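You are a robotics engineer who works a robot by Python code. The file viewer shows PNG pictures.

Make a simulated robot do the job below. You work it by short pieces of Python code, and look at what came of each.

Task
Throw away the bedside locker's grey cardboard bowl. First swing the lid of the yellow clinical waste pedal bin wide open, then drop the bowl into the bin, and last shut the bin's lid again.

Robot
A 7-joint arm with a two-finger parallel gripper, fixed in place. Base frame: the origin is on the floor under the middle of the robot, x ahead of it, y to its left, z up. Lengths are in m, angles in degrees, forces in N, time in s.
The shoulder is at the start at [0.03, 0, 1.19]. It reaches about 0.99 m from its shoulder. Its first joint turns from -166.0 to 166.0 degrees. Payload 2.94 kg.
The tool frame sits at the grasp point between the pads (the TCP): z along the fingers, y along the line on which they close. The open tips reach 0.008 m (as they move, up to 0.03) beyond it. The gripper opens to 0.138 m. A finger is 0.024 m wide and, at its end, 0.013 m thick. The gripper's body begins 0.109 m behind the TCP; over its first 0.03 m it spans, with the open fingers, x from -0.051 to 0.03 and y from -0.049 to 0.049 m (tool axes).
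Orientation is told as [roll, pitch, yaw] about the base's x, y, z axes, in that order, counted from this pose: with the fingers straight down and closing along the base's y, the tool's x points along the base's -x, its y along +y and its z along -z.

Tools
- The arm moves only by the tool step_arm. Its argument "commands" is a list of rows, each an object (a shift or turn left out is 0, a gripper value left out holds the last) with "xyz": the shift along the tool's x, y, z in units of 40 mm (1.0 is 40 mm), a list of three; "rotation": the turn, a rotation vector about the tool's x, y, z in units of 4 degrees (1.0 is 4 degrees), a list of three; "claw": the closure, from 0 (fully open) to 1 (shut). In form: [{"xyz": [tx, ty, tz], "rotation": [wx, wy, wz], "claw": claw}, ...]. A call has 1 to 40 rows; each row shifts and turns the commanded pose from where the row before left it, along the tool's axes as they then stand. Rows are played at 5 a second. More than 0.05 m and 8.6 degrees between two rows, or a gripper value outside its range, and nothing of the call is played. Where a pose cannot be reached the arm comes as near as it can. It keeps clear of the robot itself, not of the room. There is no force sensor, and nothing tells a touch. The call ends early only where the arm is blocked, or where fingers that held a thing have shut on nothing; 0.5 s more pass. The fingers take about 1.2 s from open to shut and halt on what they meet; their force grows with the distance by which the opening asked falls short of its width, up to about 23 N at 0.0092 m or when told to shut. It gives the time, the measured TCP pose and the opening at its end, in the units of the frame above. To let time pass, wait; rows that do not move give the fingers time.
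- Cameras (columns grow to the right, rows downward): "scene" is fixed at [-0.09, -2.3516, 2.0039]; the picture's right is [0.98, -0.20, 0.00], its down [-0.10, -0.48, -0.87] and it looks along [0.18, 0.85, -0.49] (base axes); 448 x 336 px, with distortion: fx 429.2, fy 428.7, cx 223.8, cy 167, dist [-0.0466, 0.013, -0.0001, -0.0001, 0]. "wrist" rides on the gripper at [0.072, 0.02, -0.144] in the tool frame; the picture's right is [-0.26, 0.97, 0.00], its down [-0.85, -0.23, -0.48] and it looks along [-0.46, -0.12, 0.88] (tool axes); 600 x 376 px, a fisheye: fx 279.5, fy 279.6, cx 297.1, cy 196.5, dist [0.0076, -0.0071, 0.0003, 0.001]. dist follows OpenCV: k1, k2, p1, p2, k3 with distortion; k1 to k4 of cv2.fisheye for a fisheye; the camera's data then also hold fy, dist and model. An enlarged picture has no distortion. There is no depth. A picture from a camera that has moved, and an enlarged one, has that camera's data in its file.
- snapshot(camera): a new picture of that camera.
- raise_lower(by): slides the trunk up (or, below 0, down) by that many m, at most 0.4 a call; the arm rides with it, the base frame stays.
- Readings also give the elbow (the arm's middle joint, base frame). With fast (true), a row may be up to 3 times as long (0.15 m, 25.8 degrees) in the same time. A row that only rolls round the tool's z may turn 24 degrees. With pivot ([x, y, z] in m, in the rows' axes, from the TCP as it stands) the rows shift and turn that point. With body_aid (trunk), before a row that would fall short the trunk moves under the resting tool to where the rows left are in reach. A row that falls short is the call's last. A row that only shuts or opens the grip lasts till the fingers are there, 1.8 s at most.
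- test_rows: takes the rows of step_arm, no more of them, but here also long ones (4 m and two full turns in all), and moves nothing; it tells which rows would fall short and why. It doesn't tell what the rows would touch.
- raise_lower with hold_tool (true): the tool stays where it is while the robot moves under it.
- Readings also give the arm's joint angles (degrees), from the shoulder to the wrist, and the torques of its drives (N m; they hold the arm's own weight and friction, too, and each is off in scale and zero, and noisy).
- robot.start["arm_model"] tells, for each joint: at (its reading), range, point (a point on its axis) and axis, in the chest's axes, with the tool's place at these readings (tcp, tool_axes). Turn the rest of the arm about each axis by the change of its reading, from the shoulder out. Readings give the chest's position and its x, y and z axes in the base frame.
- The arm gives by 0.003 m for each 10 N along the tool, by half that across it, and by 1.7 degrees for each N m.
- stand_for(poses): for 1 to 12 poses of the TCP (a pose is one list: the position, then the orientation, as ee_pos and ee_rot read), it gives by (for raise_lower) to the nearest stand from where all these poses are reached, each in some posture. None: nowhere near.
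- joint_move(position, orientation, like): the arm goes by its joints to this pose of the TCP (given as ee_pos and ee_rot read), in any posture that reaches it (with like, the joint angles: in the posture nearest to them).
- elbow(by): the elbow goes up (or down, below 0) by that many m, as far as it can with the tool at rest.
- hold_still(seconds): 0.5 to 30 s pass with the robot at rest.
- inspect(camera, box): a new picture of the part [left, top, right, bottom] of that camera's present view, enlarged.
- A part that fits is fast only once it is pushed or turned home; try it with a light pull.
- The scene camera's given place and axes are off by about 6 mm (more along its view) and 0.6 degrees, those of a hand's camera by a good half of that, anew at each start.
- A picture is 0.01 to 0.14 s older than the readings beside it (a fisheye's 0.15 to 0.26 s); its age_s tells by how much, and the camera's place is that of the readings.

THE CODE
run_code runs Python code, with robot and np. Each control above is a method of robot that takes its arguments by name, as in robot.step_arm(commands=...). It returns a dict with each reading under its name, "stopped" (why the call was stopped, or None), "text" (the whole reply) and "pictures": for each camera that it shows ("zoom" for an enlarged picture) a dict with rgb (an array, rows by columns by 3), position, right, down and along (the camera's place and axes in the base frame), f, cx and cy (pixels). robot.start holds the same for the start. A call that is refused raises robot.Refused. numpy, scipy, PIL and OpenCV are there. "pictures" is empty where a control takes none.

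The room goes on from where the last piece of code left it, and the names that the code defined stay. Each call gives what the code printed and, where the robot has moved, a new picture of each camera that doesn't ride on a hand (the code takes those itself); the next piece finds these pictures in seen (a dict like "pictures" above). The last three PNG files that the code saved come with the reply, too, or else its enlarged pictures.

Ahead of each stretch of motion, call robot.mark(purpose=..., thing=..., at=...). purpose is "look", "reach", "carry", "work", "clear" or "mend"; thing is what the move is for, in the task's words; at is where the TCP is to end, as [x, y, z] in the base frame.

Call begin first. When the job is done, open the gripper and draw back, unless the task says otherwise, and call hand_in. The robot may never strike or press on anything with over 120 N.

Request:
begin()

```text
The code runs in /workdir/runs/start0.
t: 0.0
ee_pos: [0.4292, -0.1387, 1.1819]
ee_rot: [0.0, 0.0, -0.1]
gripper_width: 0.138
joint angles: [21.1, 7.8, 2.2, 102.2, -0.3, 70.0, -18.8]
joint torques: [0.49, -12.46, -0.35, -8.71, -0.11, -0.09, -0.02]
elbow: [0.1101, -0.0293, 1.541]
trunk travel left (down, up): [-0.41, 0.043]
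chest position: [-0.0, 0.0005, 1.1897]
chest axes: [[1.0, 0.0004, 0.0], [-0.0004, 1.0, 0.0], [0.0, 0.0, 1.0]]
at 0 s; pictures: scene
```

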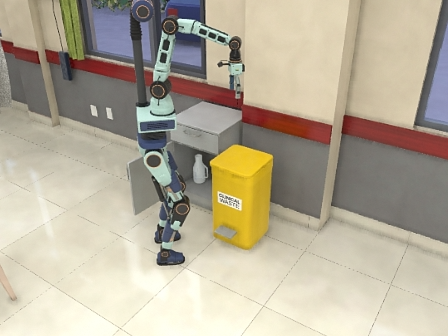

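```python
from PIL import Image
import cv2
print(robot.start.keys())
print(robot.start['arm_model'])
r=robot.snapshot(camera='wrist')
w=r['pictures']['wrist']; print({k:v for k,v in w.items() if k!='rgb'})
Image.fromarray(w['rgb']).resize((1200,752),Image.LANCZOS).save('w0.png')
r=robot.inspect(camera='scene',box=[120,80,300,260])
z=r['pictures']['zoom']; print({k:v for k,v in z.items() if k!='rgb'}, z['rgb'].shape)
Image.fromarray(z['rgb']).save('z0.png')
print({k:v for k,v in robot.start['pictures']['scene'].items() if k!='rgb'})
```

```text
dict_keys(['stopped', 'text', 't', 'ee_pos', 'ee_rot', 'gripper_width', 'joint angles', 'joint torques', 'elbow', 'trunk travel left (down, up)', 'chest position', 'chest axes', 'pictures', 'arm_model'])
{'at': [21.11, 7.83, 2.23, 102.16, -0.32, 70.02, -18.82], 'range': [[-164.0, 164.0], [-84.0, 118.0], [-147.0, 147.0], [2.0, 147.0], [-164.0, 164.0], [-115.0, 115.0], [-172.0, 172.0]], 'point': [[0.03, 0.0, -0.14], [0.03, 0.0, 0.0], [0.0437, -0.0053, 0.107], [0.1078, -0.0286, 0.352], [0.2185, -0.0665, 0.3459], [0.4302, -0.1385, 0.2646], [0.4302, -0.1385, 0.1946]], 'axis': [[0.0, 0.0, -1.0], [0.3602, 0.9329, 0.0], [0.127, -0.049, 0.9907], [0.324, 0.946, 0.0053], [0.8897, -0.3028, -0.3416], [0.3222, 0.9467, 0.0], [0.0, 0.0, -1.0]], 'slides': [False, False, False, False, False, False, False], 'tcp': [0.4302, -0.1386, -0.0074], 'tool_axes': [[-1.0, -0.0005, 0.0], [-0.0005, 1.0, 0.0], [0.0, 0.0, -1.0]]}
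{'position': array([ 0.3569, -0.1191,  1.3274]), 'right': array([0.2625, 0.9649, 0.0015]), 'down': array([ 0.848 , -0.2314,  0.4767]), 'along': array([ 0.4603, -0.1239, -0.8791]), 'f': 279.5, 'cx': 297.1, 'cy': 196.5, 'fy': 279.6, 'dist': array([ 0.0076, -0.0071,  0.0003,  0.001 ]), 'model': 'fisheye', 'age_s': 0.206}
{'position': array([-0.09  , -2.3516,  2.0039]), 'right': array([ 0.9793, -0.2023,  0.    ]), 'down': array([-0.0993, -0.4804, -0.8714]), 'along': array([ 0.1763,  0.8534, -0.4906]), 'f': 789.2, 'cx': 249.5, 'cy': 160.7, 'age_s': 0.023} (333, 448, 3)
{'position': array([-0.09  , -2.3516,  2.0039]), 'right': array([ 0.9793, -0.2023,  0.    ]), 'down': array([-0.0993, -0.4804, -0.8714]), 'along': array([ 0.1763,  0.8534, -0.4906]), 'f': 429.2, 'cx': 223.8, 'cy': 167.0, 'fy': 428.7, 'dist': array([-0.0466,  0.013 , -0.0001, -0.0001,  0.    ]), 'model': 'radial', 'age_s': 0.023}
at 0 s; pictures: w0.png, z0.png
```

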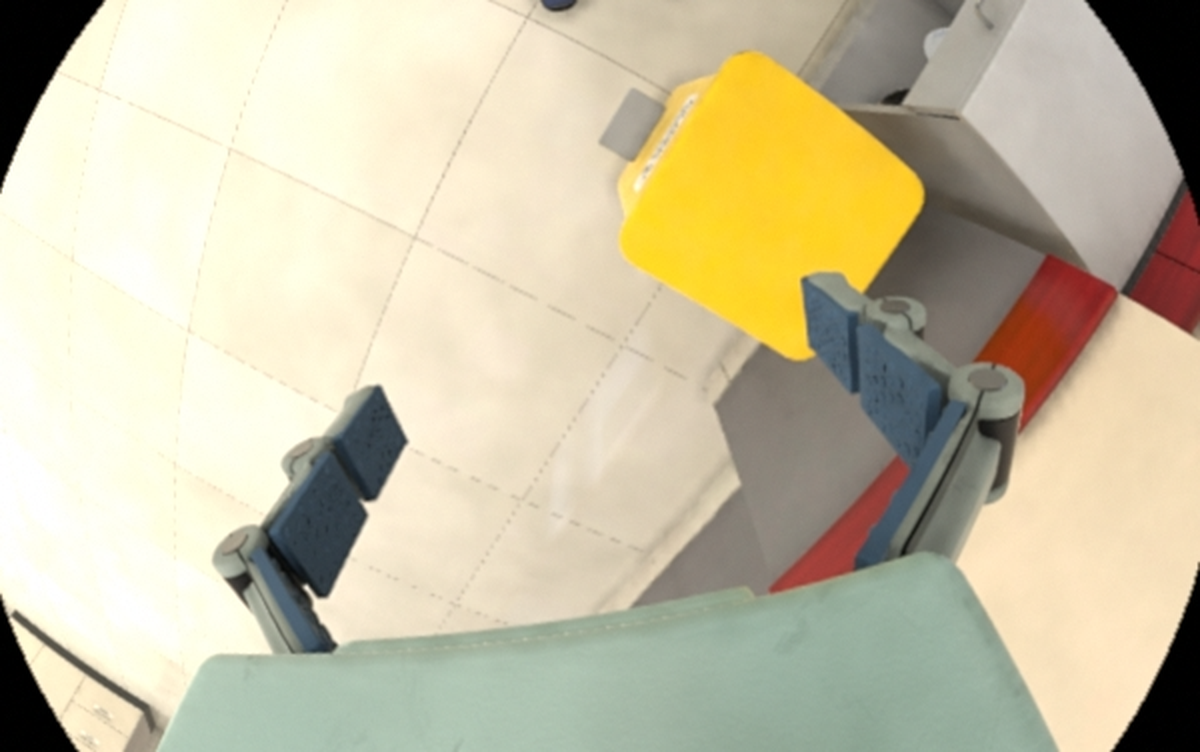

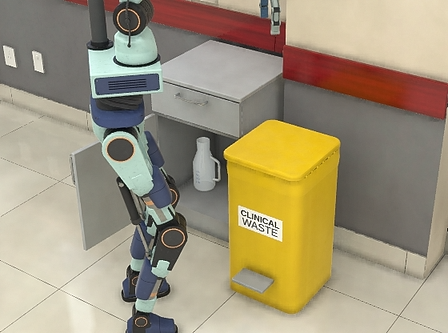

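```python
def zoom(cam,box,name,scale=2):
    r=robot.inspect(camera=cam,box=box)
    z=r['pictures']['zoom']
    im=Image.fromarray(z['rgb']); im.resize((im.width*scale,im.height*scale),Image.LANCZOS).save(name)
    return z
z1=zoom('scene',[150,130,230,215],'z1.png')
z2=zoom('scene',[205,135,280,195],'z2.png')
z3=zoom('wrist',[380,0,560,120],'z3.png')
for z in (z1,z2,z3): print(z['rgb'].shape, z['f'],z['cx'],z['cy'])
```

```text
(333, 448, 3) 1674.9 356.1 144.7
(333, 448, 3) 2373.1 120.4 177.3
(600, 600, 3) 323.3 -93.6 693.3
at 0 s; pictures: z1.png, z2.png, z3.png
```

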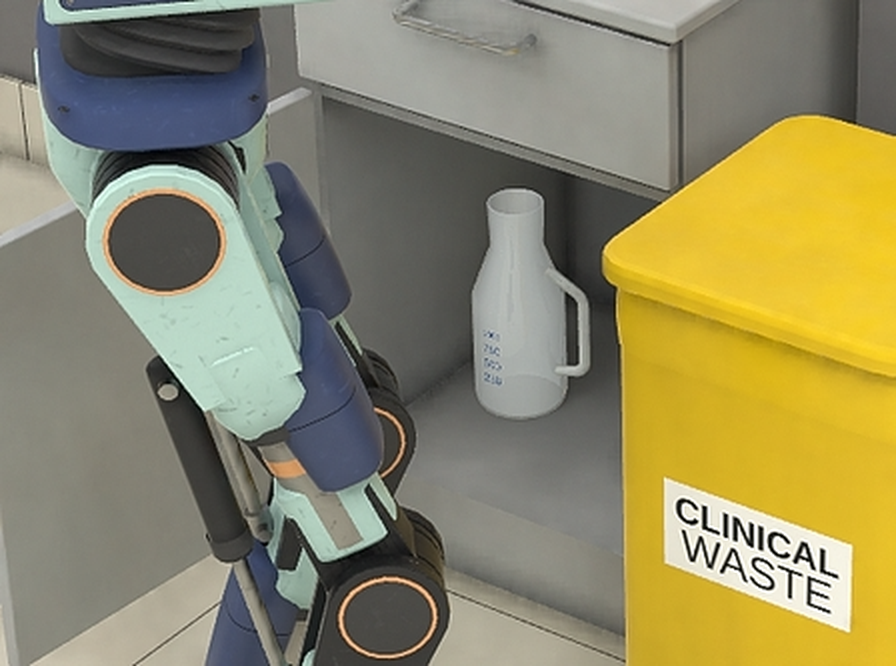

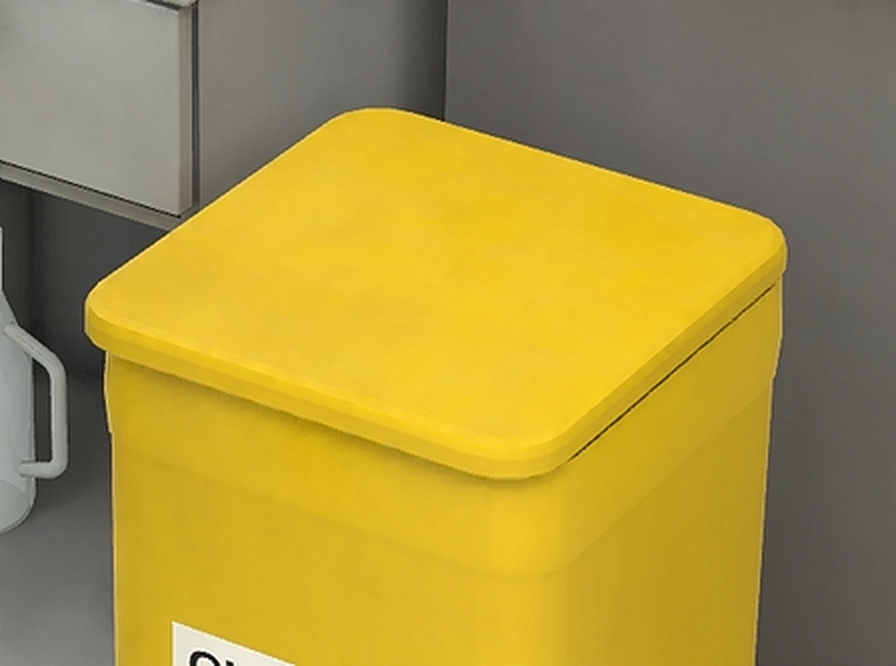

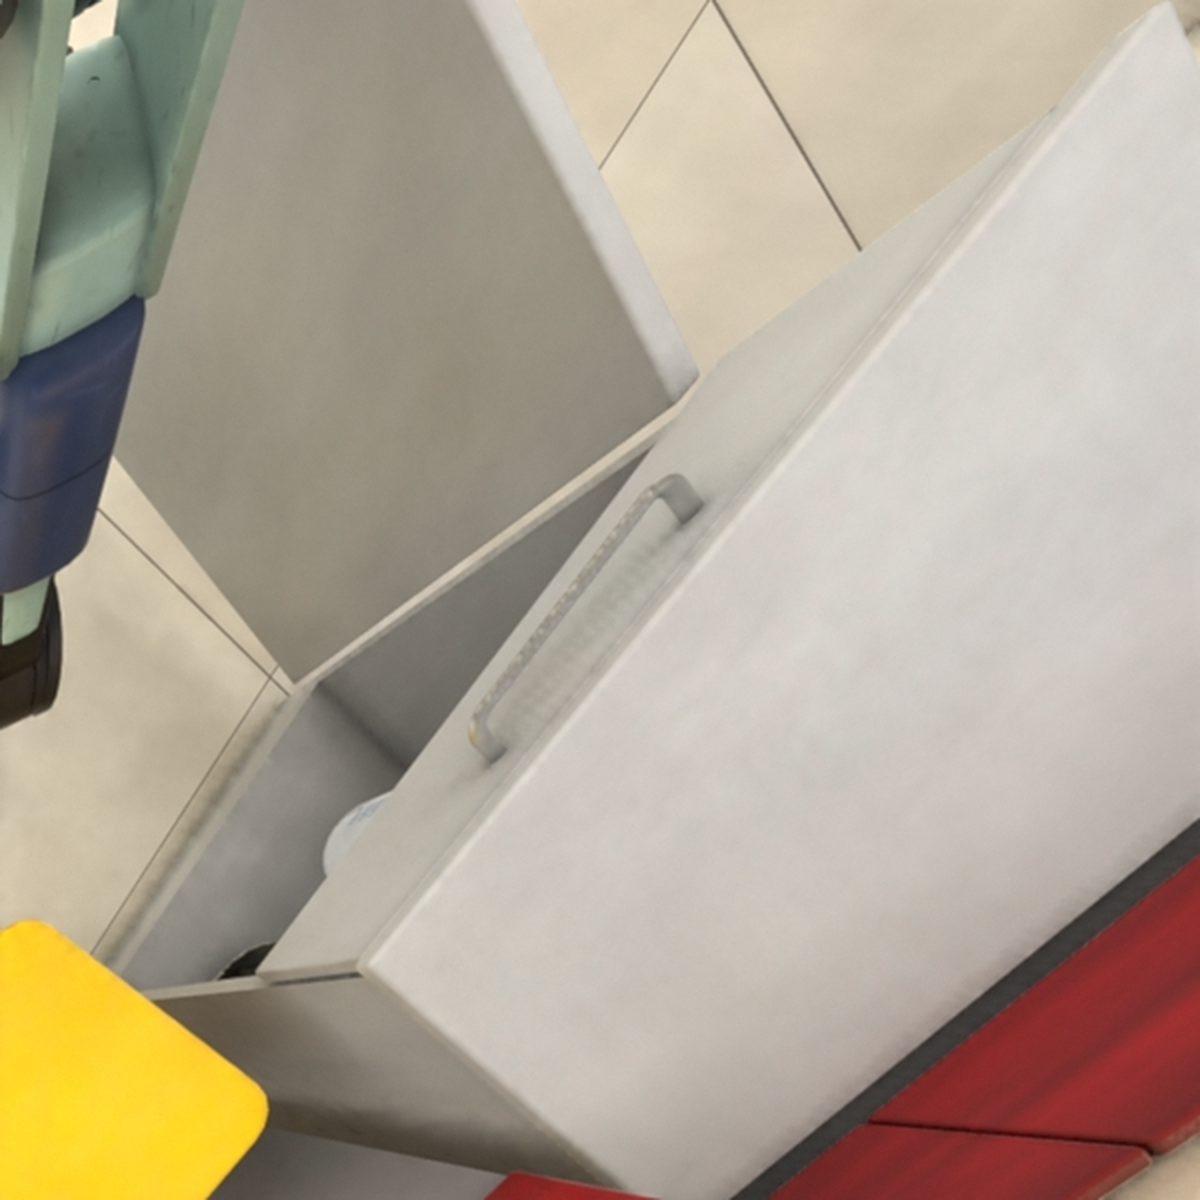

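```python
z4=zoom('wrist',[295,15,475,195],'z4.png')
z5=zoom('wrist',[425,25,485,75],'z5.png')
z6=zoom('scene',[195,170,290,255],'z6.png')
for z in (z4,z5,z6): print(z['rgb'].shape, {k:v for k,v in z.items() if k!='rgb'})
```

```text
(600, 600, 3) {'position': array([ 0.3569, -0.1191,  1.3274]), 'right': array([0.2625, 0.9649, 0.0015]), 'down': array([ 0.848 , -0.2314,  0.4767]), 'along': array([ 0.4603, -0.1239, -0.8791]), 'f': 661.0, 'cx': 6.7, 'cy': 603.5, 'age_s': 0.206}
(600, 600, 3) {'position': array([ 0.3569, -0.1191,  1.3274]), 'right': array([0.2625, 0.9649, 0.0015]), 'down': array([ 0.848 , -0.2314,  0.4767]), 'along': array([ 0.4603, -0.1239, -0.8791]), 'f': 1434.8, 'cx': -758.7, 'cy': 1279.8, 'age_s': 0.206}
(333, 448, 3) {'position': array([-0.09  , -2.3516,  2.0039]), 'right': array([ 0.9793, -0.2023,  0.    ]), 'down': array([-0.0993, -0.4804, -0.8714]), 'along': array([ 0.1763,  0.8534, -0.4906]), 'f': 1673.2, 'cx': 150.6, 'cy': -11.8, 'age_s': 0.023}
at 0 s; pictures: z4.png, z5.png, z6.png
```

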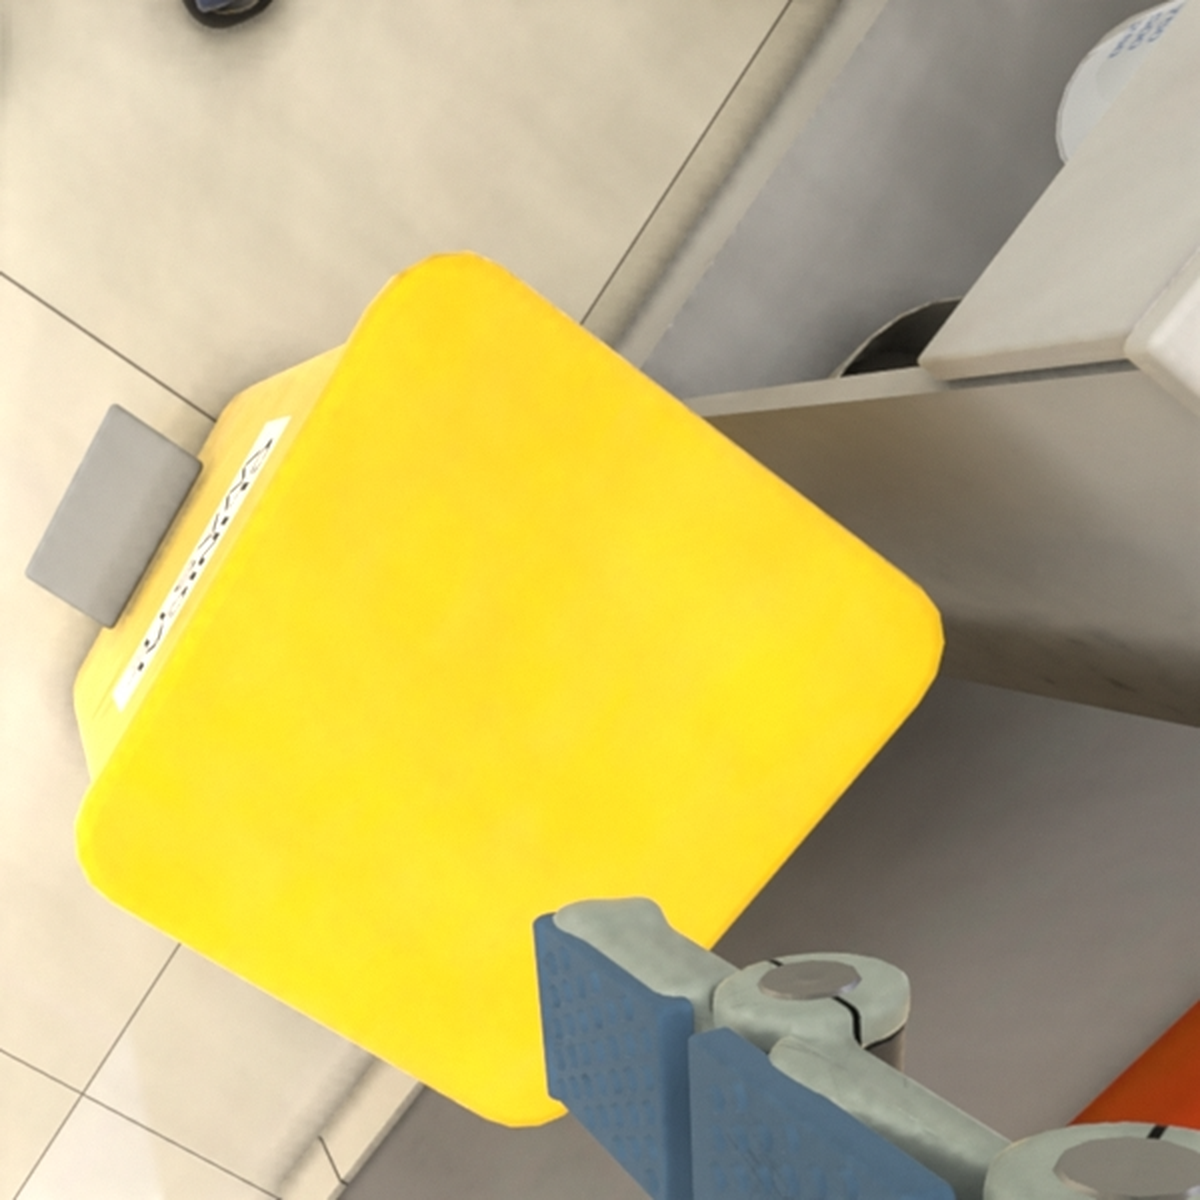

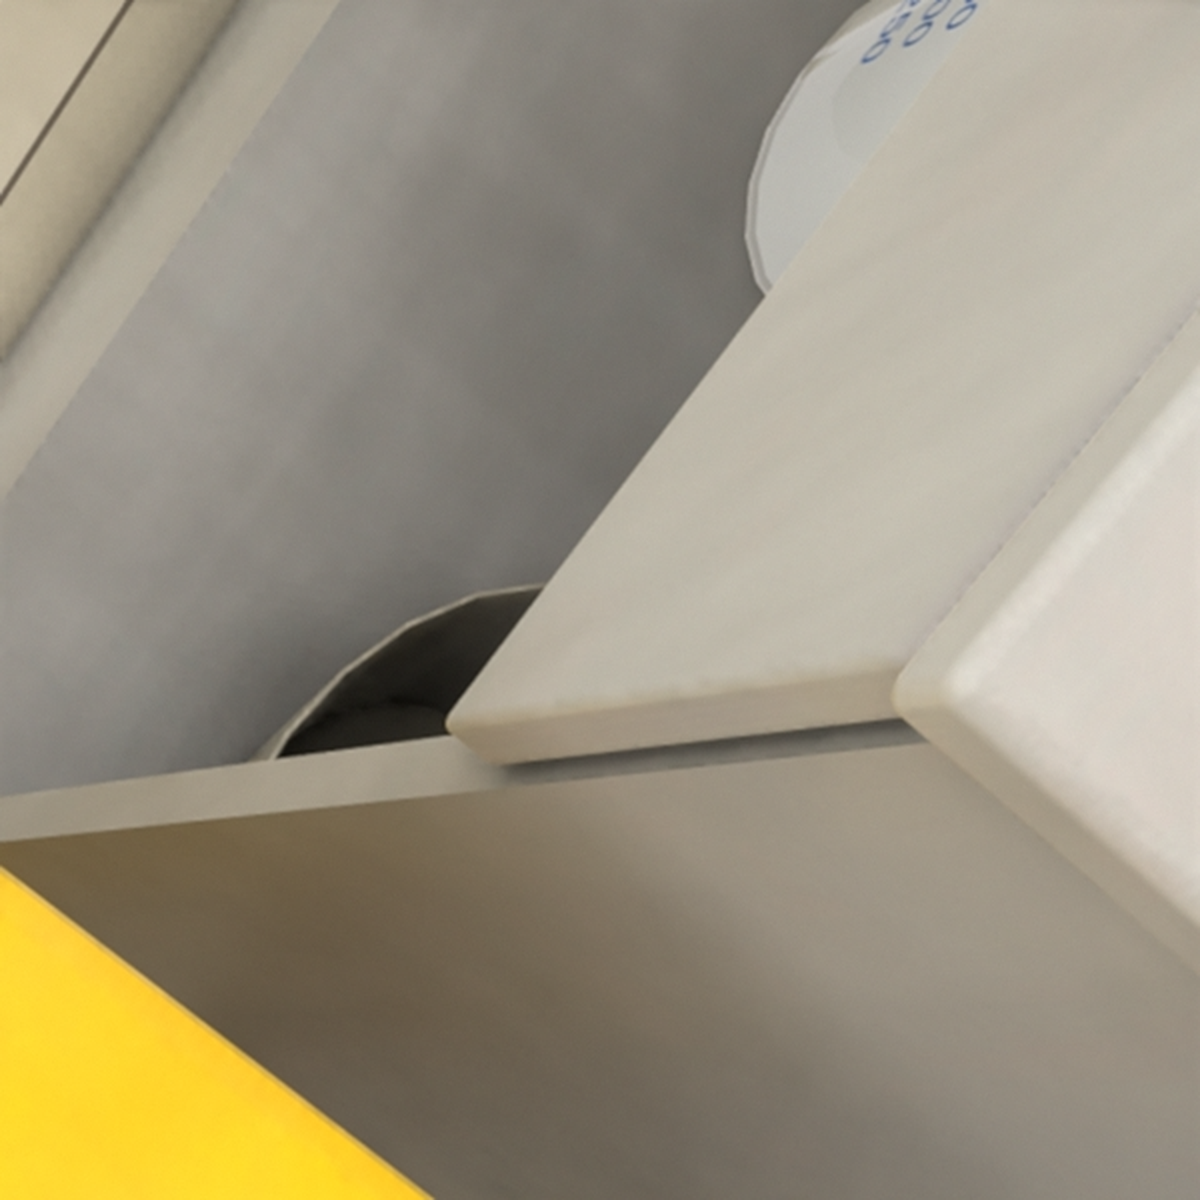

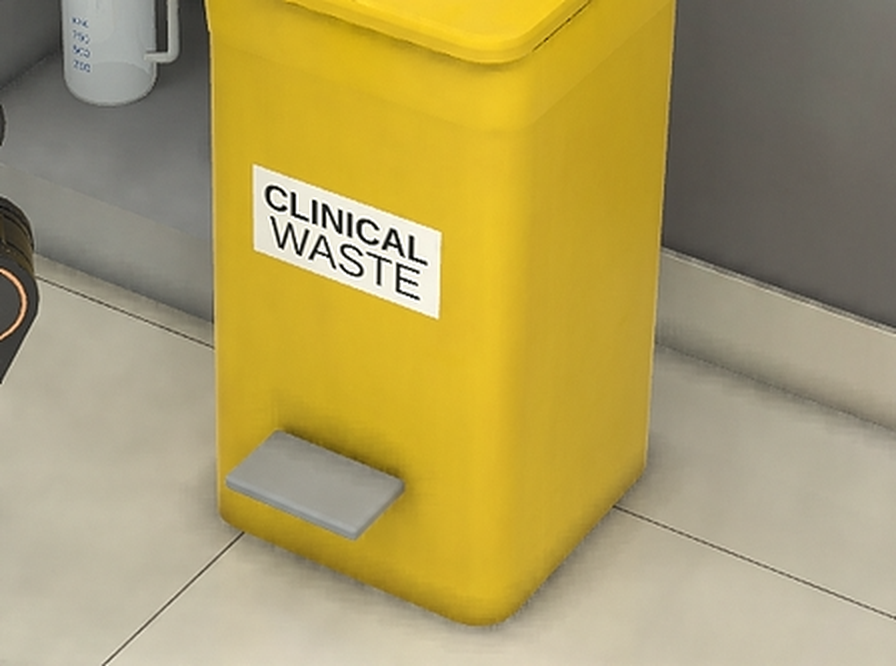

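```python
np.set_printoptions(precision=4,suppress=True,linewidth=150)
def ray(c,u,v,s=2):
    u=(u+0.5)/s-0.5; v=(v+0.5)/s-0.5
    if 'dist' in c and c.get('dist') is not None:
        K=np.array([[c['f'],0,c['cx']],[0,c['fy'],c['cy']],[0,0,1.]])
        p=np.array([[[u,v]]],float)
        if c['model']=='fisheye': x,y=cv2.fisheye.undistortPoints(p,K,np.array(c['dist'],float))[0,0]
        else: x,y=cv2.undistortPoints(p,K,np.array(c['dist'],float))[0,0]
    else:
        x=(u-c['cx'])/c['f']; y=(v-c['cy'])/c['f']
    d=np.array(c['right'])*x+np.array(c['down'])*y+np.array(c['along'])
    return np.array(c['position'],float),d/np.linalg.norm(d)
def tri(*rays):
    A=np.zeros((3,3));b=np.zeros(3)
    for o,d in rays:
        M=np.eye(3)-np.outer(d,d);A+=M;b+=M@o
    p=np.linalg.solve(A,b)
    return p,[float(np.linalg.norm(np.cross(p-o,d))) for o,d in rays]
def onz(r,z):
    o,d=r; return o+d*(z-o[2])/d[2]
def proj(c,P,s=2):
    P=np.atleast_2d(P)-np.array(c['position'])
    X=np.stack([P@np.array(c['right']),P@np.array(c['down']),P@np.array(c['along'])],1)
    if c.get('dist') is not None:
        if c['model']=='fisheye':
            r=np.hypot(X[:,0],X[:,1]); th=np.arctan2(r,X[:,2]); k=c['dist']
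            td=th*(1+k[0]*th**2+k[1]*th**4+k[2]*th**6+k[3]*th**8)
            uv=np.stack([c['f']*td*X[:,0]/r+c['cx'],c['fy']*td*X[:,1]/r+c['cy']],1)
        else:
            K=np.array([[c['f'],0,c['cx']],[0,c['fy'],c['cy']],[0,0,1.]])
            uv=cv2.projectPoints(X,np.zeros(3),np.zeros(3),K,np.array(c['dist'],float))[0][:,0]
    else:
        uv=np.stack([c['f']*X[:,0]/X[:,2]+c['cx'],c['f']*X[:,1]/X[:,2]+c['cy']],1)
    return (uv+0.5)*s-0.5
pairs={'ped BL':((z6,279,431),(z4,203,462)),'ped BR':((z6,404,481),(z4,108,628)),'ped FR':((z6,353,531),(z4,27,573)),'ped FL':((z6,227,479),(z4,115,404)),
'lab TL':((z6,253,165),(z4,291,416)),'lab TR':((z6,440,232),(z4,122,711)),'lab BL':((z6,254,248),(z4,268,421)),'lab BR':((z6,438,319),(z4,113,691)),
'drawer LR':((z1,669,190),(z4,920,362)),'top FR':((z1,675,28),(z5,950,695)),'cup top left':((z1,321,94),(z3,683,402))}
for k,(a,b) in pairs.items(): print(k,*tri(ray(*a),ray(*b)))
print('tile',[onz(ray(z4,*p),0) for p in [(0,272),(215,420),(583,323),(790,0),(82,1094),(180,945)]])
print('tile',[onz(ray(z6,*p),0) for p in [(105,664),(243,533),(40,277),(212,346),(615,507),(895,617)]])
```

```text
ped BL [0.3785 0.0263 0.1706] [0.0018276466568123858, 0.0018276466568122763]
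ped BR [ 0.4719 -0.0703  0.173 ] [0.0012212097620681703, 0.0012212097620683223]
ped FR [ 0.4156 -0.1226  0.1678] [0.00015983216977113793, 0.00015983216977102975]
ped FL [ 0.3223 -0.0293  0.1677] [0.0001167385128715715, 0.00011673851287168236]
lab TL [0.3625 0.0455 0.4443] [0.000217406303315079, 0.00021740630331518437]
lab TR [ 0.4952 -0.0842  0.4416] [0.0015538443637101824, 0.0015538443637100753]
lab BL [0.3625 0.0471 0.357 ] [0.000350002150495271, 0.0003500021504952691]
lab BR [ 0.4949 -0.0839  0.3525] [0.001975308053666631, 0.0019753080536665563]
drawer LR [0.4191 0.3129 0.5816] [0.0005381467710698239, 0.0005381467710699106]
top FR [0.4225 0.2956 0.7519] [0.0003065130022020739, 0.00030651300220188696]
cup top left [0.1306 0.603  0.5689] [8.104052800949047e-05, 8.10405280096164e-05]
tile [array([ 0.2014, -0.0867,  0.    ]), array([0.3513, 0.0644, 0.    ]), array([0.3635, 0.3757, 0.    ]), array([0.1951, 0.5417, 0.    ]), array([ 0.9355, -0.1975,  0.    ]), array([ 0.7999, -0.0601,  0.    ])]
tile [array([ 0.2044, -0.057 ,  0.    ]), array([0.3598, 0.0992, 0.    ]), array([0.23  , 0.5592, 0.    ]), array([0.3851, 0.4007, 0.    ]), array([0.7141, 0.0658, 0.    ]), array([ 0.9189, -0.1393,  0.    ])]
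at 0 s; pictures: none, as the robot has not moved
```

```python
z7=zoom('scene',[205,55,270,105],'z7.png')
print(proj(z7,[0.4292,-0.1387,1.1819]),proj(z7,[[0.4292,-0.1387-0.069,1.1819-0.008],[0.4292,-0.1387+0.069,1.1819-0.008]]))
z8=zoom('scene',[165,92,255,160],'z8.png')
z9=zoom('scene',[120,150,220,270],'z9.png')
```

```text
[[411.1581 538.7888]] [[448.5256 614.0399]
 [375.126  502.4838]]
at 0 s; pictures: z7.png, z8.png, z9.png
```

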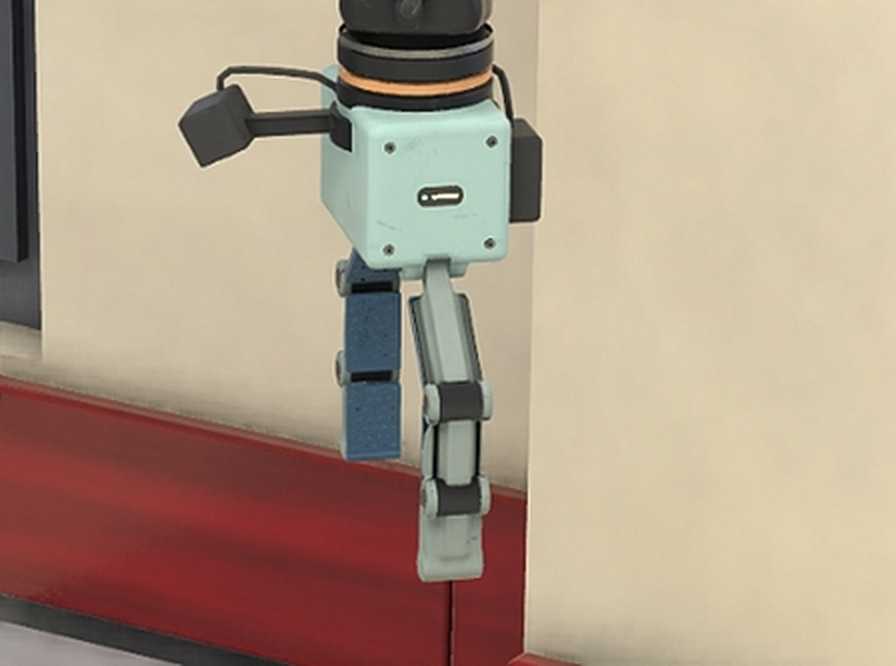

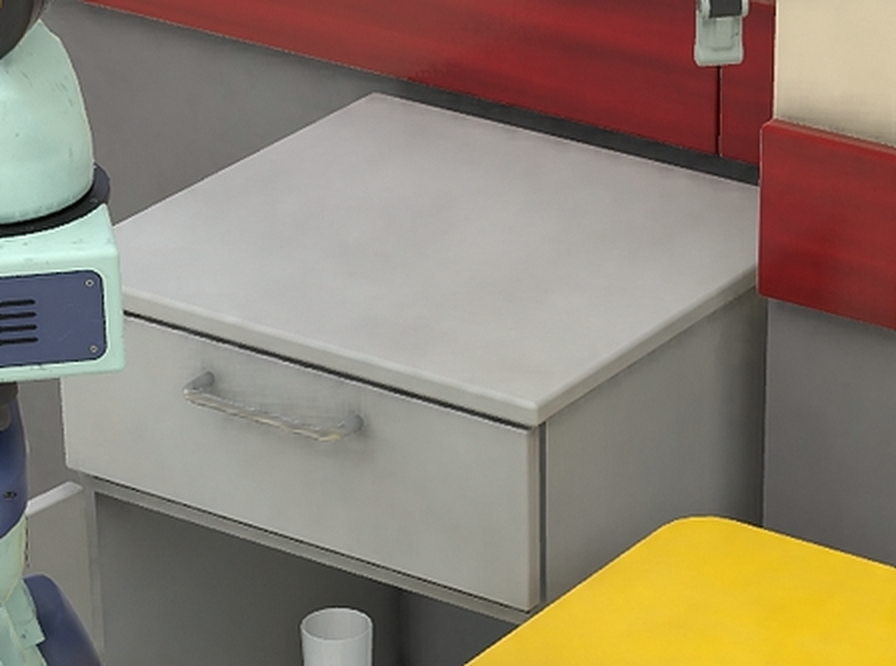

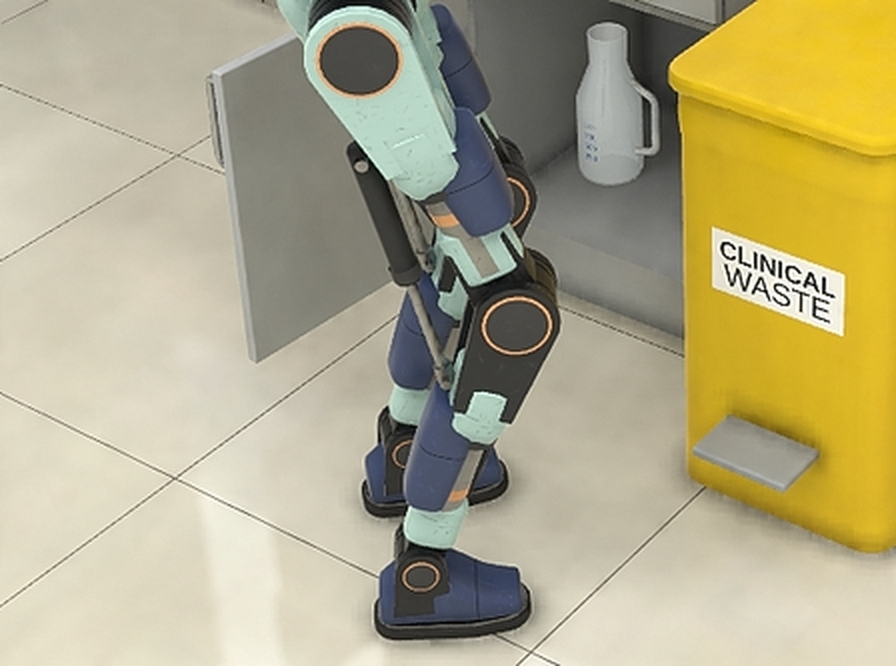

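```python
from scipy.spatial.transform import Rotation as Rot
from scipy.optimize import least_squares
s2=np.sqrt(.5)
RM=np.array([[s2,s2,0],[-s2,s2,0],[0,0,1.]])  # base->room (u to the wall, v left)
def room(p): return np.array(p)@RM.T
def base(p): return np.array(p)@RM
def adj(c,x):
    R=Rot.from_rotvec(x[:3]).as_matrix(); d=dict(c)
    for k in ('right','down','along'): d[k]=R@np.array(c[k])
    d['position']=np.array(c['position'])+x[3:6]; return d
def res(x):
    S=lambda c:adj(c,x[:6]); W=lambda c:adj(c,x[6:12])
    r=list(x[:3]/np.radians(.4))+list(x[3:6]/.005)+list(x[6:9]/np.radians(.22))+list(x[9:12]/.0025)
    r+=list((proj(S(z7),[0.4292,-0.1387+0.069,1.1819-0.008])[0]-[373,457])/4)
    r+=list((proj(S(z7),[0.4292,-0.1387-0.069-0.01,1.1819-0.008])[0]-[451,581])/5)
    for k,(a,b) in pairs.items():
        o1,d1=ray(S(a[0]),*a[1:]);o2,d2=ray(W(b[0]),*b[1:]); n=np.cross(d1,d2); r.append((o1-o2)@n/np.linalg.norm(n)/0.003)
    for p in [(0,272),(215,420)]: r.append((room(onz(ray(W(z4),*p),0))[1]-x[12])/0.002)
    for p in [(105,664),(243,533)]: r.append((room(onz(ray(S(z6),*p),0))[1]-x[12])/0.002)
    for p in [(583,323),(790,0),(82,1094),(180,945)]: r.append((room(onz(ray(W(z4),*p),0))[0]-x[13])/0.002)
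    for p in [(40,277),(212,346),(615,507),(895,617)]: r.append((room(onz(ray(S(z6),*p),0))[0]-x[13])/0.002)
    return r
x0=np.zeros(14);x0[12:]=[-.2,.52]
sol=least_squares(res,x0);X=sol.x;print(np.degrees(X[:3]),X[3:6],np.degrees(X[6:9]),X[9:],sol.fun)
S=lambda c:adj(c,X[:6]); W=lambda c:adj(c,X[6:12])
for k,(a,b) in pairs.items(): print(k,room(tri(ray(S(a[0]),*a[1:]),ray(W(b[0]),*b[1:]))[0]))
for zz in (0.62,0.64,0.65,0.66,0.68):
    print(zz,'wrist front',[room(onz(ray(W(z4),*p),zz))[:2] for p in [(345,345),(95,780)]],'left',[room(onz(ray(W(z4),*p),zz))[:2] for p in [(520,272),(910,578)]],'back',[room(onz(ray(W(z4),*p),zz))[:2] for p in [(925,690),(712,946)]],'right',[room(onz(ray(W(z4),*p),zz))[:2] for p in [(115,905),(470,1113)]])
    print(zz,'scene front',[room(onz(ray(S(z2),*p),zz))[:2] for p in [(110,326),(480,448)]],'left',[room(onz(ray(S(z2),*p),zz))[:2] for p in [(100,280),(335,116)]],'back',[room(onz(ray(S(z2),*p),zz))[:2] for p in [(410,110),(755,211)]],'right',[room(onz(ray(S(z2),*p),zz))[:2] for p in [(570,438),(775,258)]])
```

```text
[-0.3809  0.0032  0.096 ] [ 0.0027 -0.0042 -0.001 ] [-0.1704 -0.0961 -0.1495] [ 0.0005  0.0003 -0.0026 -0.2077  0.5208] [-0.9521  0.008   0.24    0.5354 -0.8478 -0.1912 -0.7746 -0.4369 -0.6794  0.1954  0.1055 -1.0223  0.1821  0.6547  0.2074 -0.2606 -0.6899  0.1715
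  0.5623  0.1458  0.4795  0.1492  0.1401 -0.1781  0.2807  0.373  -2.5351 -0.2923 -0.183   0.1942  0.2812  0.4685 -0.1691 -0.6175  0.1685  0.339
 -0.0723 -0.5071  0.39  ]
ped BL [ 0.2881 -0.2507  0.1413]
ped BR [ 0.2849 -0.3875  0.1461]
ped FR [ 0.2067 -0.3847  0.1416]
ped FL [ 0.2075 -0.2505  0.1395]
lab TL [ 0.2915 -0.2241  0.4167]
lab TR [ 0.292  -0.4135  0.4172]
lab BL [ 0.2924 -0.2233  0.3287]
lab BR [ 0.2919 -0.4133  0.3274]
drawer LR [ 0.5319 -0.0672  0.5473]
top FR [ 0.5259 -0.079   0.7178]
cup top left [0.5356 0.3544 0.5312]
0.62 wrist front [array([ 0.2695, -0.2154]), array([ 0.2702, -0.432 ])] left [array([ 0.32  , -0.1558]), array([ 0.5625, -0.1573])] back [array([ 0.6083, -0.1895]), array([ 0.6098, -0.3401])] right [array([ 0.3136, -0.4825]), array([ 0.5586, -0.4847])]
0.62 scene front [array([ 0.2786, -0.1888]), array([ 0.2789, -0.4444])] left [array([ 0.3218, -0.1515]), array([ 0.5849, -0.1523])] back [array([ 0.6189, -0.188 ]), array([ 0.6191, -0.4392])] right [array([ 0.3167, -0.4814]), array([ 0.5718, -0.4782])]
0.64 wrist front [array([ 0.2666, -0.2189]), array([ 0.2674, -0.4293])] left [array([ 0.3157, -0.1609]), array([ 0.5513, -0.1624])] back [array([ 0.5959, -0.1936]), array([ 0.5973, -0.34  ])] right [array([ 0.3095, -0.4784]), array([ 0.5475, -0.4805])]
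0.64 scene front [array([ 0.2496, -0.2093]), array([ 0.2498, -0.4612])] left [array([ 0.2921, -0.1725]), array([ 0.5515, -0.1733])] back [array([ 0.585 , -0.2085]), array([ 0.5851, -0.4561])] right [array([ 0.2872, -0.4977]), array([ 0.5386, -0.4944])]
0.65 wrist front [array([ 0.2652, -0.2206]), array([ 0.2659, -0.428 ])] left [array([ 0.3136, -0.1635]), array([ 0.5457, -0.1649])] back [array([ 0.5896, -0.1957]), array([ 0.591, -0.34 ])] right [array([ 0.3074, -0.4763]), array([ 0.542 , -0.4784])]
0.65 scene front [array([ 0.2351, -0.2195]), array([ 0.2353, -0.4695])] left [array([ 0.2773, -0.183 ]), array([ 0.5348, -0.1838])] back [array([ 0.568 , -0.2188]), array([ 0.5682, -0.4645])] right [array([ 0.2724, -0.5058]), array([ 0.5219, -0.5026])]
0.66 wrist front [array([ 0.2637, -0.2223]), array([ 0.2645, -0.4266])] left [array([ 0.3114, -0.1661]), array([ 0.5402, -0.1675])] back [array([ 0.5834, -0.1978]), array([ 0.5848, -0.3399])] right [array([ 0.3054, -0.4742]), array([ 0.5365, -0.4763])]
0.66 scene front [array([ 0.2206, -0.2297]), array([ 0.2208, -0.4779])] left [array([ 0.2625, -0.1935]), array([ 0.5181, -0.1943])] back [array([ 0.5511, -0.229 ]), array([ 0.5512, -0.4729])] right [array([ 0.2576, -0.5139]), array([ 0.5053, -0.5107])]
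0.68 wrist front [array([ 0.2609, -0.2258]), array([ 0.2616, -0.4239])] left [array([ 0.3071, -0.1712]), array([ 0.529 , -0.1726])] back [array([ 0.5709, -0.202 ]), array([ 0.5723, -0.3398])] right [array([ 0.3013, -0.4701]), array([ 0.5254, -0.4721])]
0.68 scene front [array([ 0.1916, -0.2502]), array([ 0.1918, -0.4947])] left [array([ 0.2329, -0.2145]), array([ 0.4846, -0.2153])] back [array([ 0.5171, -0.2495]), array([ 0.5173, -0.4898])] right [array([ 0.228 , -0.5301]), array([ 0.472, -0.527])]
at 0 s; pictures: none, as the robot has not moved
```

```python
za=zoom('scene',[205,150,235,175],'za.png')
zb=zoom('scene',[235,160,265,185],'zb.png')
zc=zoom('scene',[255,145,285,170],'zc.png')
print(za['f'],zb['f'],zc['f'])
```

```text
5711.4 5711.4 5711.4
at 0 s; pictures: za.png, zb.png, zc.png
```

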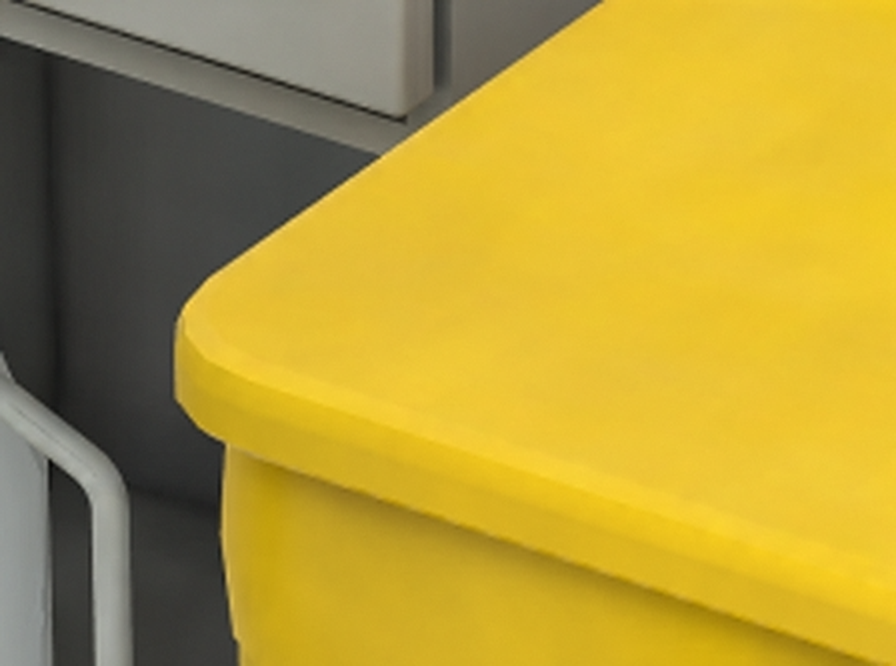

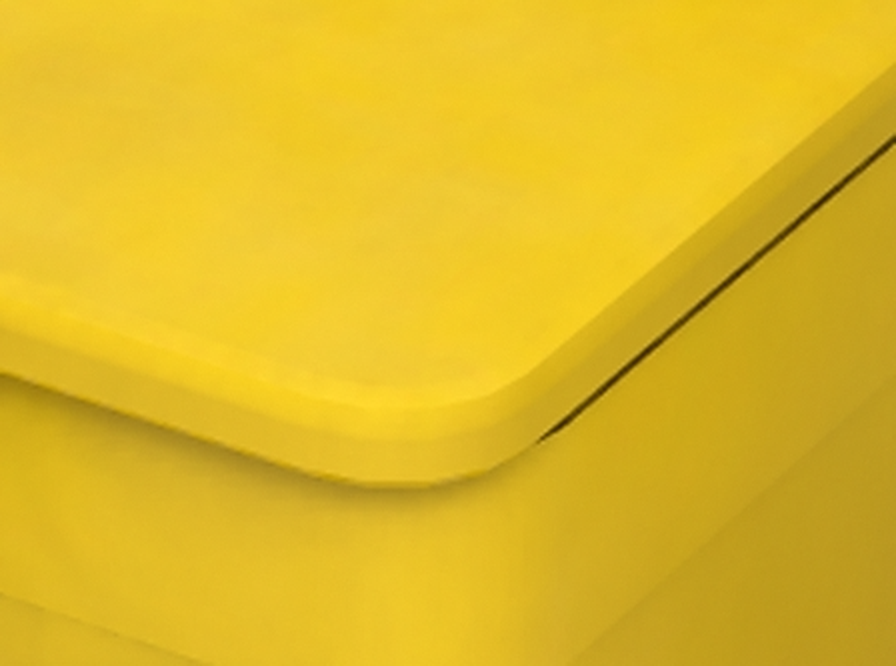

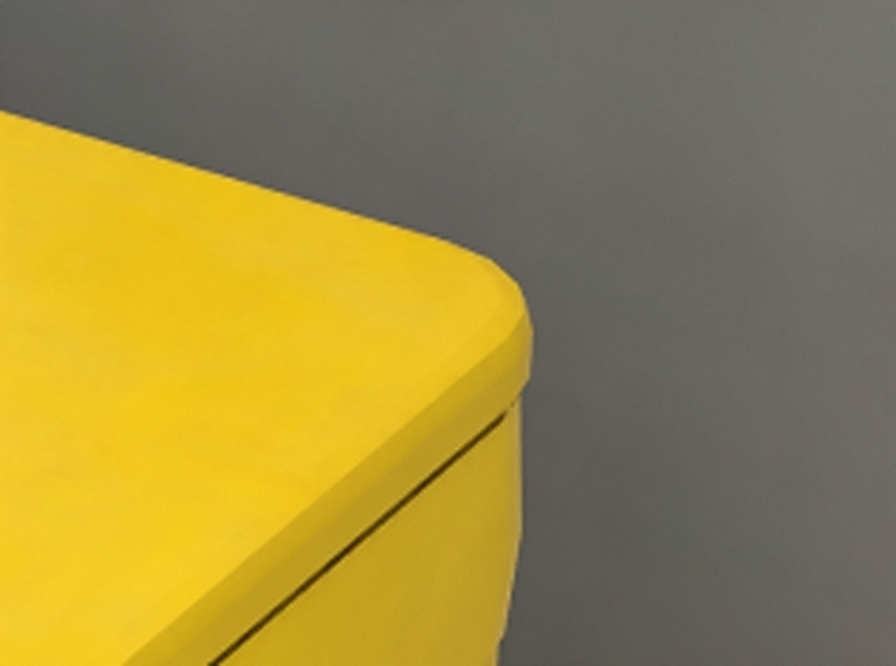

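```python
def onp(r,ax,val):
    o,d=room(r[0]),room(r[1]); return o+d*(val-o[ax])/d[ax]
print('lip bottom',[onp(ray(S(c),*p),0,0.27) for c,p in [(zb,(0,373)),(zb,(300,467)),(za,(300,468)),(za,(800,633))]])
print('lip top chamfer low',[onp(ray(S(c),*p),0,0.27) for c,p in [(zb,(0,325)),(za,(400,452))]])
print('top',[onp(ray(S(c),*p),0,0.276) for c,p in [(zb,(100,305)),(za,(400,405))]])
print('side gap',[onp(ray(S(c),*p),1,-0.483) for c,p in [(zb,(570,420)),(zb,(890,142)),(zc,(215,662)),(zc,(500,420))]])
print('side top',[onp(ray(S(c),*p),1,-0.479) for c,p in [(zb,(560,340)),(zb,(890,66)),(zc,(130,660)),(zc,(500,345))]])
print('collar bottom',[onp(ray(S(c),*p),1,-0.478) for c,p in [(zb,(600,635)),(zb,(890,388))]],[onp(ray(S(c),*p),0,0.289) for c,p in [(zb,(0,595)),(zb,(200,660))]])
w0=w
print('pillar floor',[room(onz(ray(S(z6),*p),0)) for p in [(660,350),(890,435)]])
print('pillar skirting top',[onp(ray(S(z6),*p),0,0.80) for p in [(663,250),(890,333)]])
print('pillar rail top left corner',room(tri(ray(S(z8),763,123),ray(W(w0),1117,290))[0]),'bottom',room(tri(ray(S(z8),760,294),ray(W(w0),1048,254))[0]))
print('cupboard floor front edge', [onp(ray(W(z5),*p),0,0.55) for p in [(340,0),(10,495)]],[onp(ray(S(z1),*p),0,0.55) for p in [(420,474),(620,555)]])
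print('left front floor corner',onp(ray(W(z3),317,683),0,0.55))
print('right wall front',[onp(ray(W(z5),*p),0,0.55) for p in [(0,797),(0,841),(450,737),(500,790)]])
print('top corners',[room(onz(ray(S(z8),*p),0.72)) for p in [(376,93),(537,407),(757,186)]],room(onz(ray(W(z3),1170,3),0.72)))
print('cupboard ceiling front',[onp(ray(S(z8),*p),0,0.55) for p in [(95,490),(515,622)]])
print('bottle base', [room(onz(ray(S(z1),521,392),h)) for h in (0.08,0.1,0.12)])
for h in (0.14,0.17,0.2): print('rim',h,[room(onz(ray(W(z5),*p),h))[:2] for p in [(268,757),(340,675),(410,623),(478,594),(543,585)]])
print('door', room(onz(ray(S(z9),255,362),0.1)))
```

```text
lip bottom [array([ 0.27  , -0.3591,  0.6066]), array([ 0.27  , -0.4428,  0.6083]), array([ 0.27  , -0.2142,  0.608 ]), array([ 0.27  , -0.3595,  0.6085])]
lip top chamfer low [array([ 0.27  , -0.3589,  0.6199]), array([ 0.27  , -0.244 ,  0.6219])]
top [array([ 0.276 , -0.3831,  0.6304]), array([ 0.276, -0.24 ,  0.631])]
side gap [array([ 0.328 , -0.483 ,  0.6056]), array([ 0.487 , -0.483 ,  0.6066]), array([ 0.415 , -0.483 ,  0.6068]), array([ 0.563, -0.483,  0.606])]
side top [array([ 0.3287, -0.479 ,  0.6261]), array([ 0.4925, -0.479 ,  0.6244]), array([ 0.3787, -0.479 ,  0.6236]), array([ 0.5684, -0.479 ,  0.624 ])]
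collar bottom [array([ 0.357 , -0.478 ,  0.5285]), array([ 0.5049, -0.478 ,  0.5251])] [array([ 0.289 , -0.3482,  0.5306]), array([ 0.289 , -0.4054,  0.5317])]
pillar floor [array([ 0.7649, -0.3955,  0.    ]), array([ 0.7649, -0.6482,  0.    ])]
pillar skirting top [array([ 0.8   , -0.3744,  0.0939]), array([ 0.8   , -0.6233,  0.0907])]
pillar rail top left corner [ 0.7607 -0.1234  0.868 ] bottom [ 0.7572 -0.125   0.7323]
cupboard floor front edge [array([0.55  , 0.2052, 0.113 ]), array([0.55  , 0.0541, 0.1161])] [array([0.55  , 0.2607, 0.1084]), array([0.55  , 0.0077, 0.1021])]
left front floor corner [0.55   0.3559 0.1115]
right wall front [array([ 0.55  , -0.0578,  0.2814]), array([ 0.55  , -0.0724,  0.3038]), array([ 0.55  , -0.0575,  0.5133]), array([ 0.55  , -0.0723,  0.5516])]
top corners [array([0.9603, 0.3773, 0.72  ]), array([ 0.5223, -0.0816,  0.72  ]), array([0.9629, 0.0026, 0.72  ])] [0.5274 0.3789 0.72  ]
cupboard ceiling front [array([0.55  , 0.3616, 0.5206]), array([ 0.55  , -0.0421,  0.5213])]
bottle base [array([0.7766, 0.2979, 0.08  ]), array([0.7506, 0.2781, 0.1   ]), array([0.7245, 0.2583, 0.12  ])]
rim 0.14 [array([0.6747, 0.0352]), array([0.6782, 0.0649]), array([0.6876, 0.0875]), array([0.7014, 0.1049]), array([0.7187, 0.1176])]
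rim 0.17 [array([0.6618, 0.0258]), array([0.6653, 0.0547]), array([0.6745, 0.0768]), array([0.688 , 0.0937]), array([0.7048, 0.1061])]
rim 0.2 [array([0.649 , 0.0164]), array([0.6524, 0.0446]), array([0.6613, 0.066 ]), array([0.6745, 0.0825]), array([0.6909, 0.0946])]
door [0.0763 0.3799 0.1   ]
at 0 s; pictures: none, as the robot has not moved
```

```python
def onb(r,ax,val):
    o,d=r; return o+d*(val-o[ax])/d[ax]
print('feet',[onz(ray(S(z9),*p),0) for p in [(378,636),(527,625),(450,638),(366,515),(506,500)]])
for y in (-0.13,-0.16,-0.19):
    print(y,[onb(ray(S(z9),*p),1,y) for p in [(358,60),(517,325),(421,577),(560,322)]])
print('left knee',[onb(ray(S(z9),*p),1,y) for p in [(503,203)] for y in (0.04,0.08)])
zd=zoom('scene',[125,85,205,180],'zd.png')
ze=zoom('scene',[125,0,255,110],'ze.png')
zf=zoom('wrist',[200,0,400,60],'zf.png')
def Rtool(pitch,yaw=0,flip=False,roll=0):
    # room frame; pitch: degrees below horizontal; yaw about z from +u ; flip False: tool x is down/back (as at start)
    p=np.radians(pitch);z=np.array([np.cos(p),0,-np.sin(p)]);y=np.array([0,1.,0]);x=np.cross(y,z)
    R=Rot.from_euler('z',yaw,degrees=True).as_matrix()@np.stack([x,y,z],1)@Rot.from_euler('z',roll+(180 if flip else 0),degrees=True).as_matrix()
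    return RM.T@R
R0=np.diag([-1.,1,-1])
def R2e(R): return Rot.from_matrix(R@R0.T).as_euler('xyz',degrees=True)
def e2R(e): return Rot.from_euler('xyz',e,degrees=True).as_matrix()@R0
for pit in (30,45,60):
    print(pit,robot.stand_for(poses=[list(base([0.68,0.03,0.16]))+list(R2e(Rtool(pit,roll=90)))])['text'])
```

```text
feet [array([-0.0881, -0.1367,  0.    ]), array([ 0.0921, -0.1535,  0.    ]), array([-0.0025, -0.1577,  0.    ]), array([-0.088 ,  0.0945,  0.    ]), array([0.094 , 0.0884, 0.    ])]
-0.13 [array([-0.0487, -0.13  ,  0.7936]), array([ 0.1028, -0.13  ,  0.4306]), array([-0.0302, -0.13  ,  0.0778]), array([ 0.1522, -0.13  ,  0.4278])]
-0.16 [array([-0.0492, -0.16  ,  0.8099]), array([ 0.1003, -0.16  ,  0.4517]), array([-0.0309, -0.16  ,  0.1038]), array([ 0.149, -0.16 ,  0.449])]
-0.19 [array([-0.0498, -0.19  ,  0.8262]), array([ 0.0977, -0.19  ,  0.4729]), array([-0.0317, -0.19  ,  0.1297]), array([ 0.1458, -0.19  ,  0.4703])]
left knee [array([0.109 , 0.04  , 0.4893]), array([0.1123, 0.08  , 0.464 ])]
30 by: -0.4
45 by: -0.4
60 by: -0.4
at 0 s; pictures: scene, zd.png, ze.png, zf.png
```

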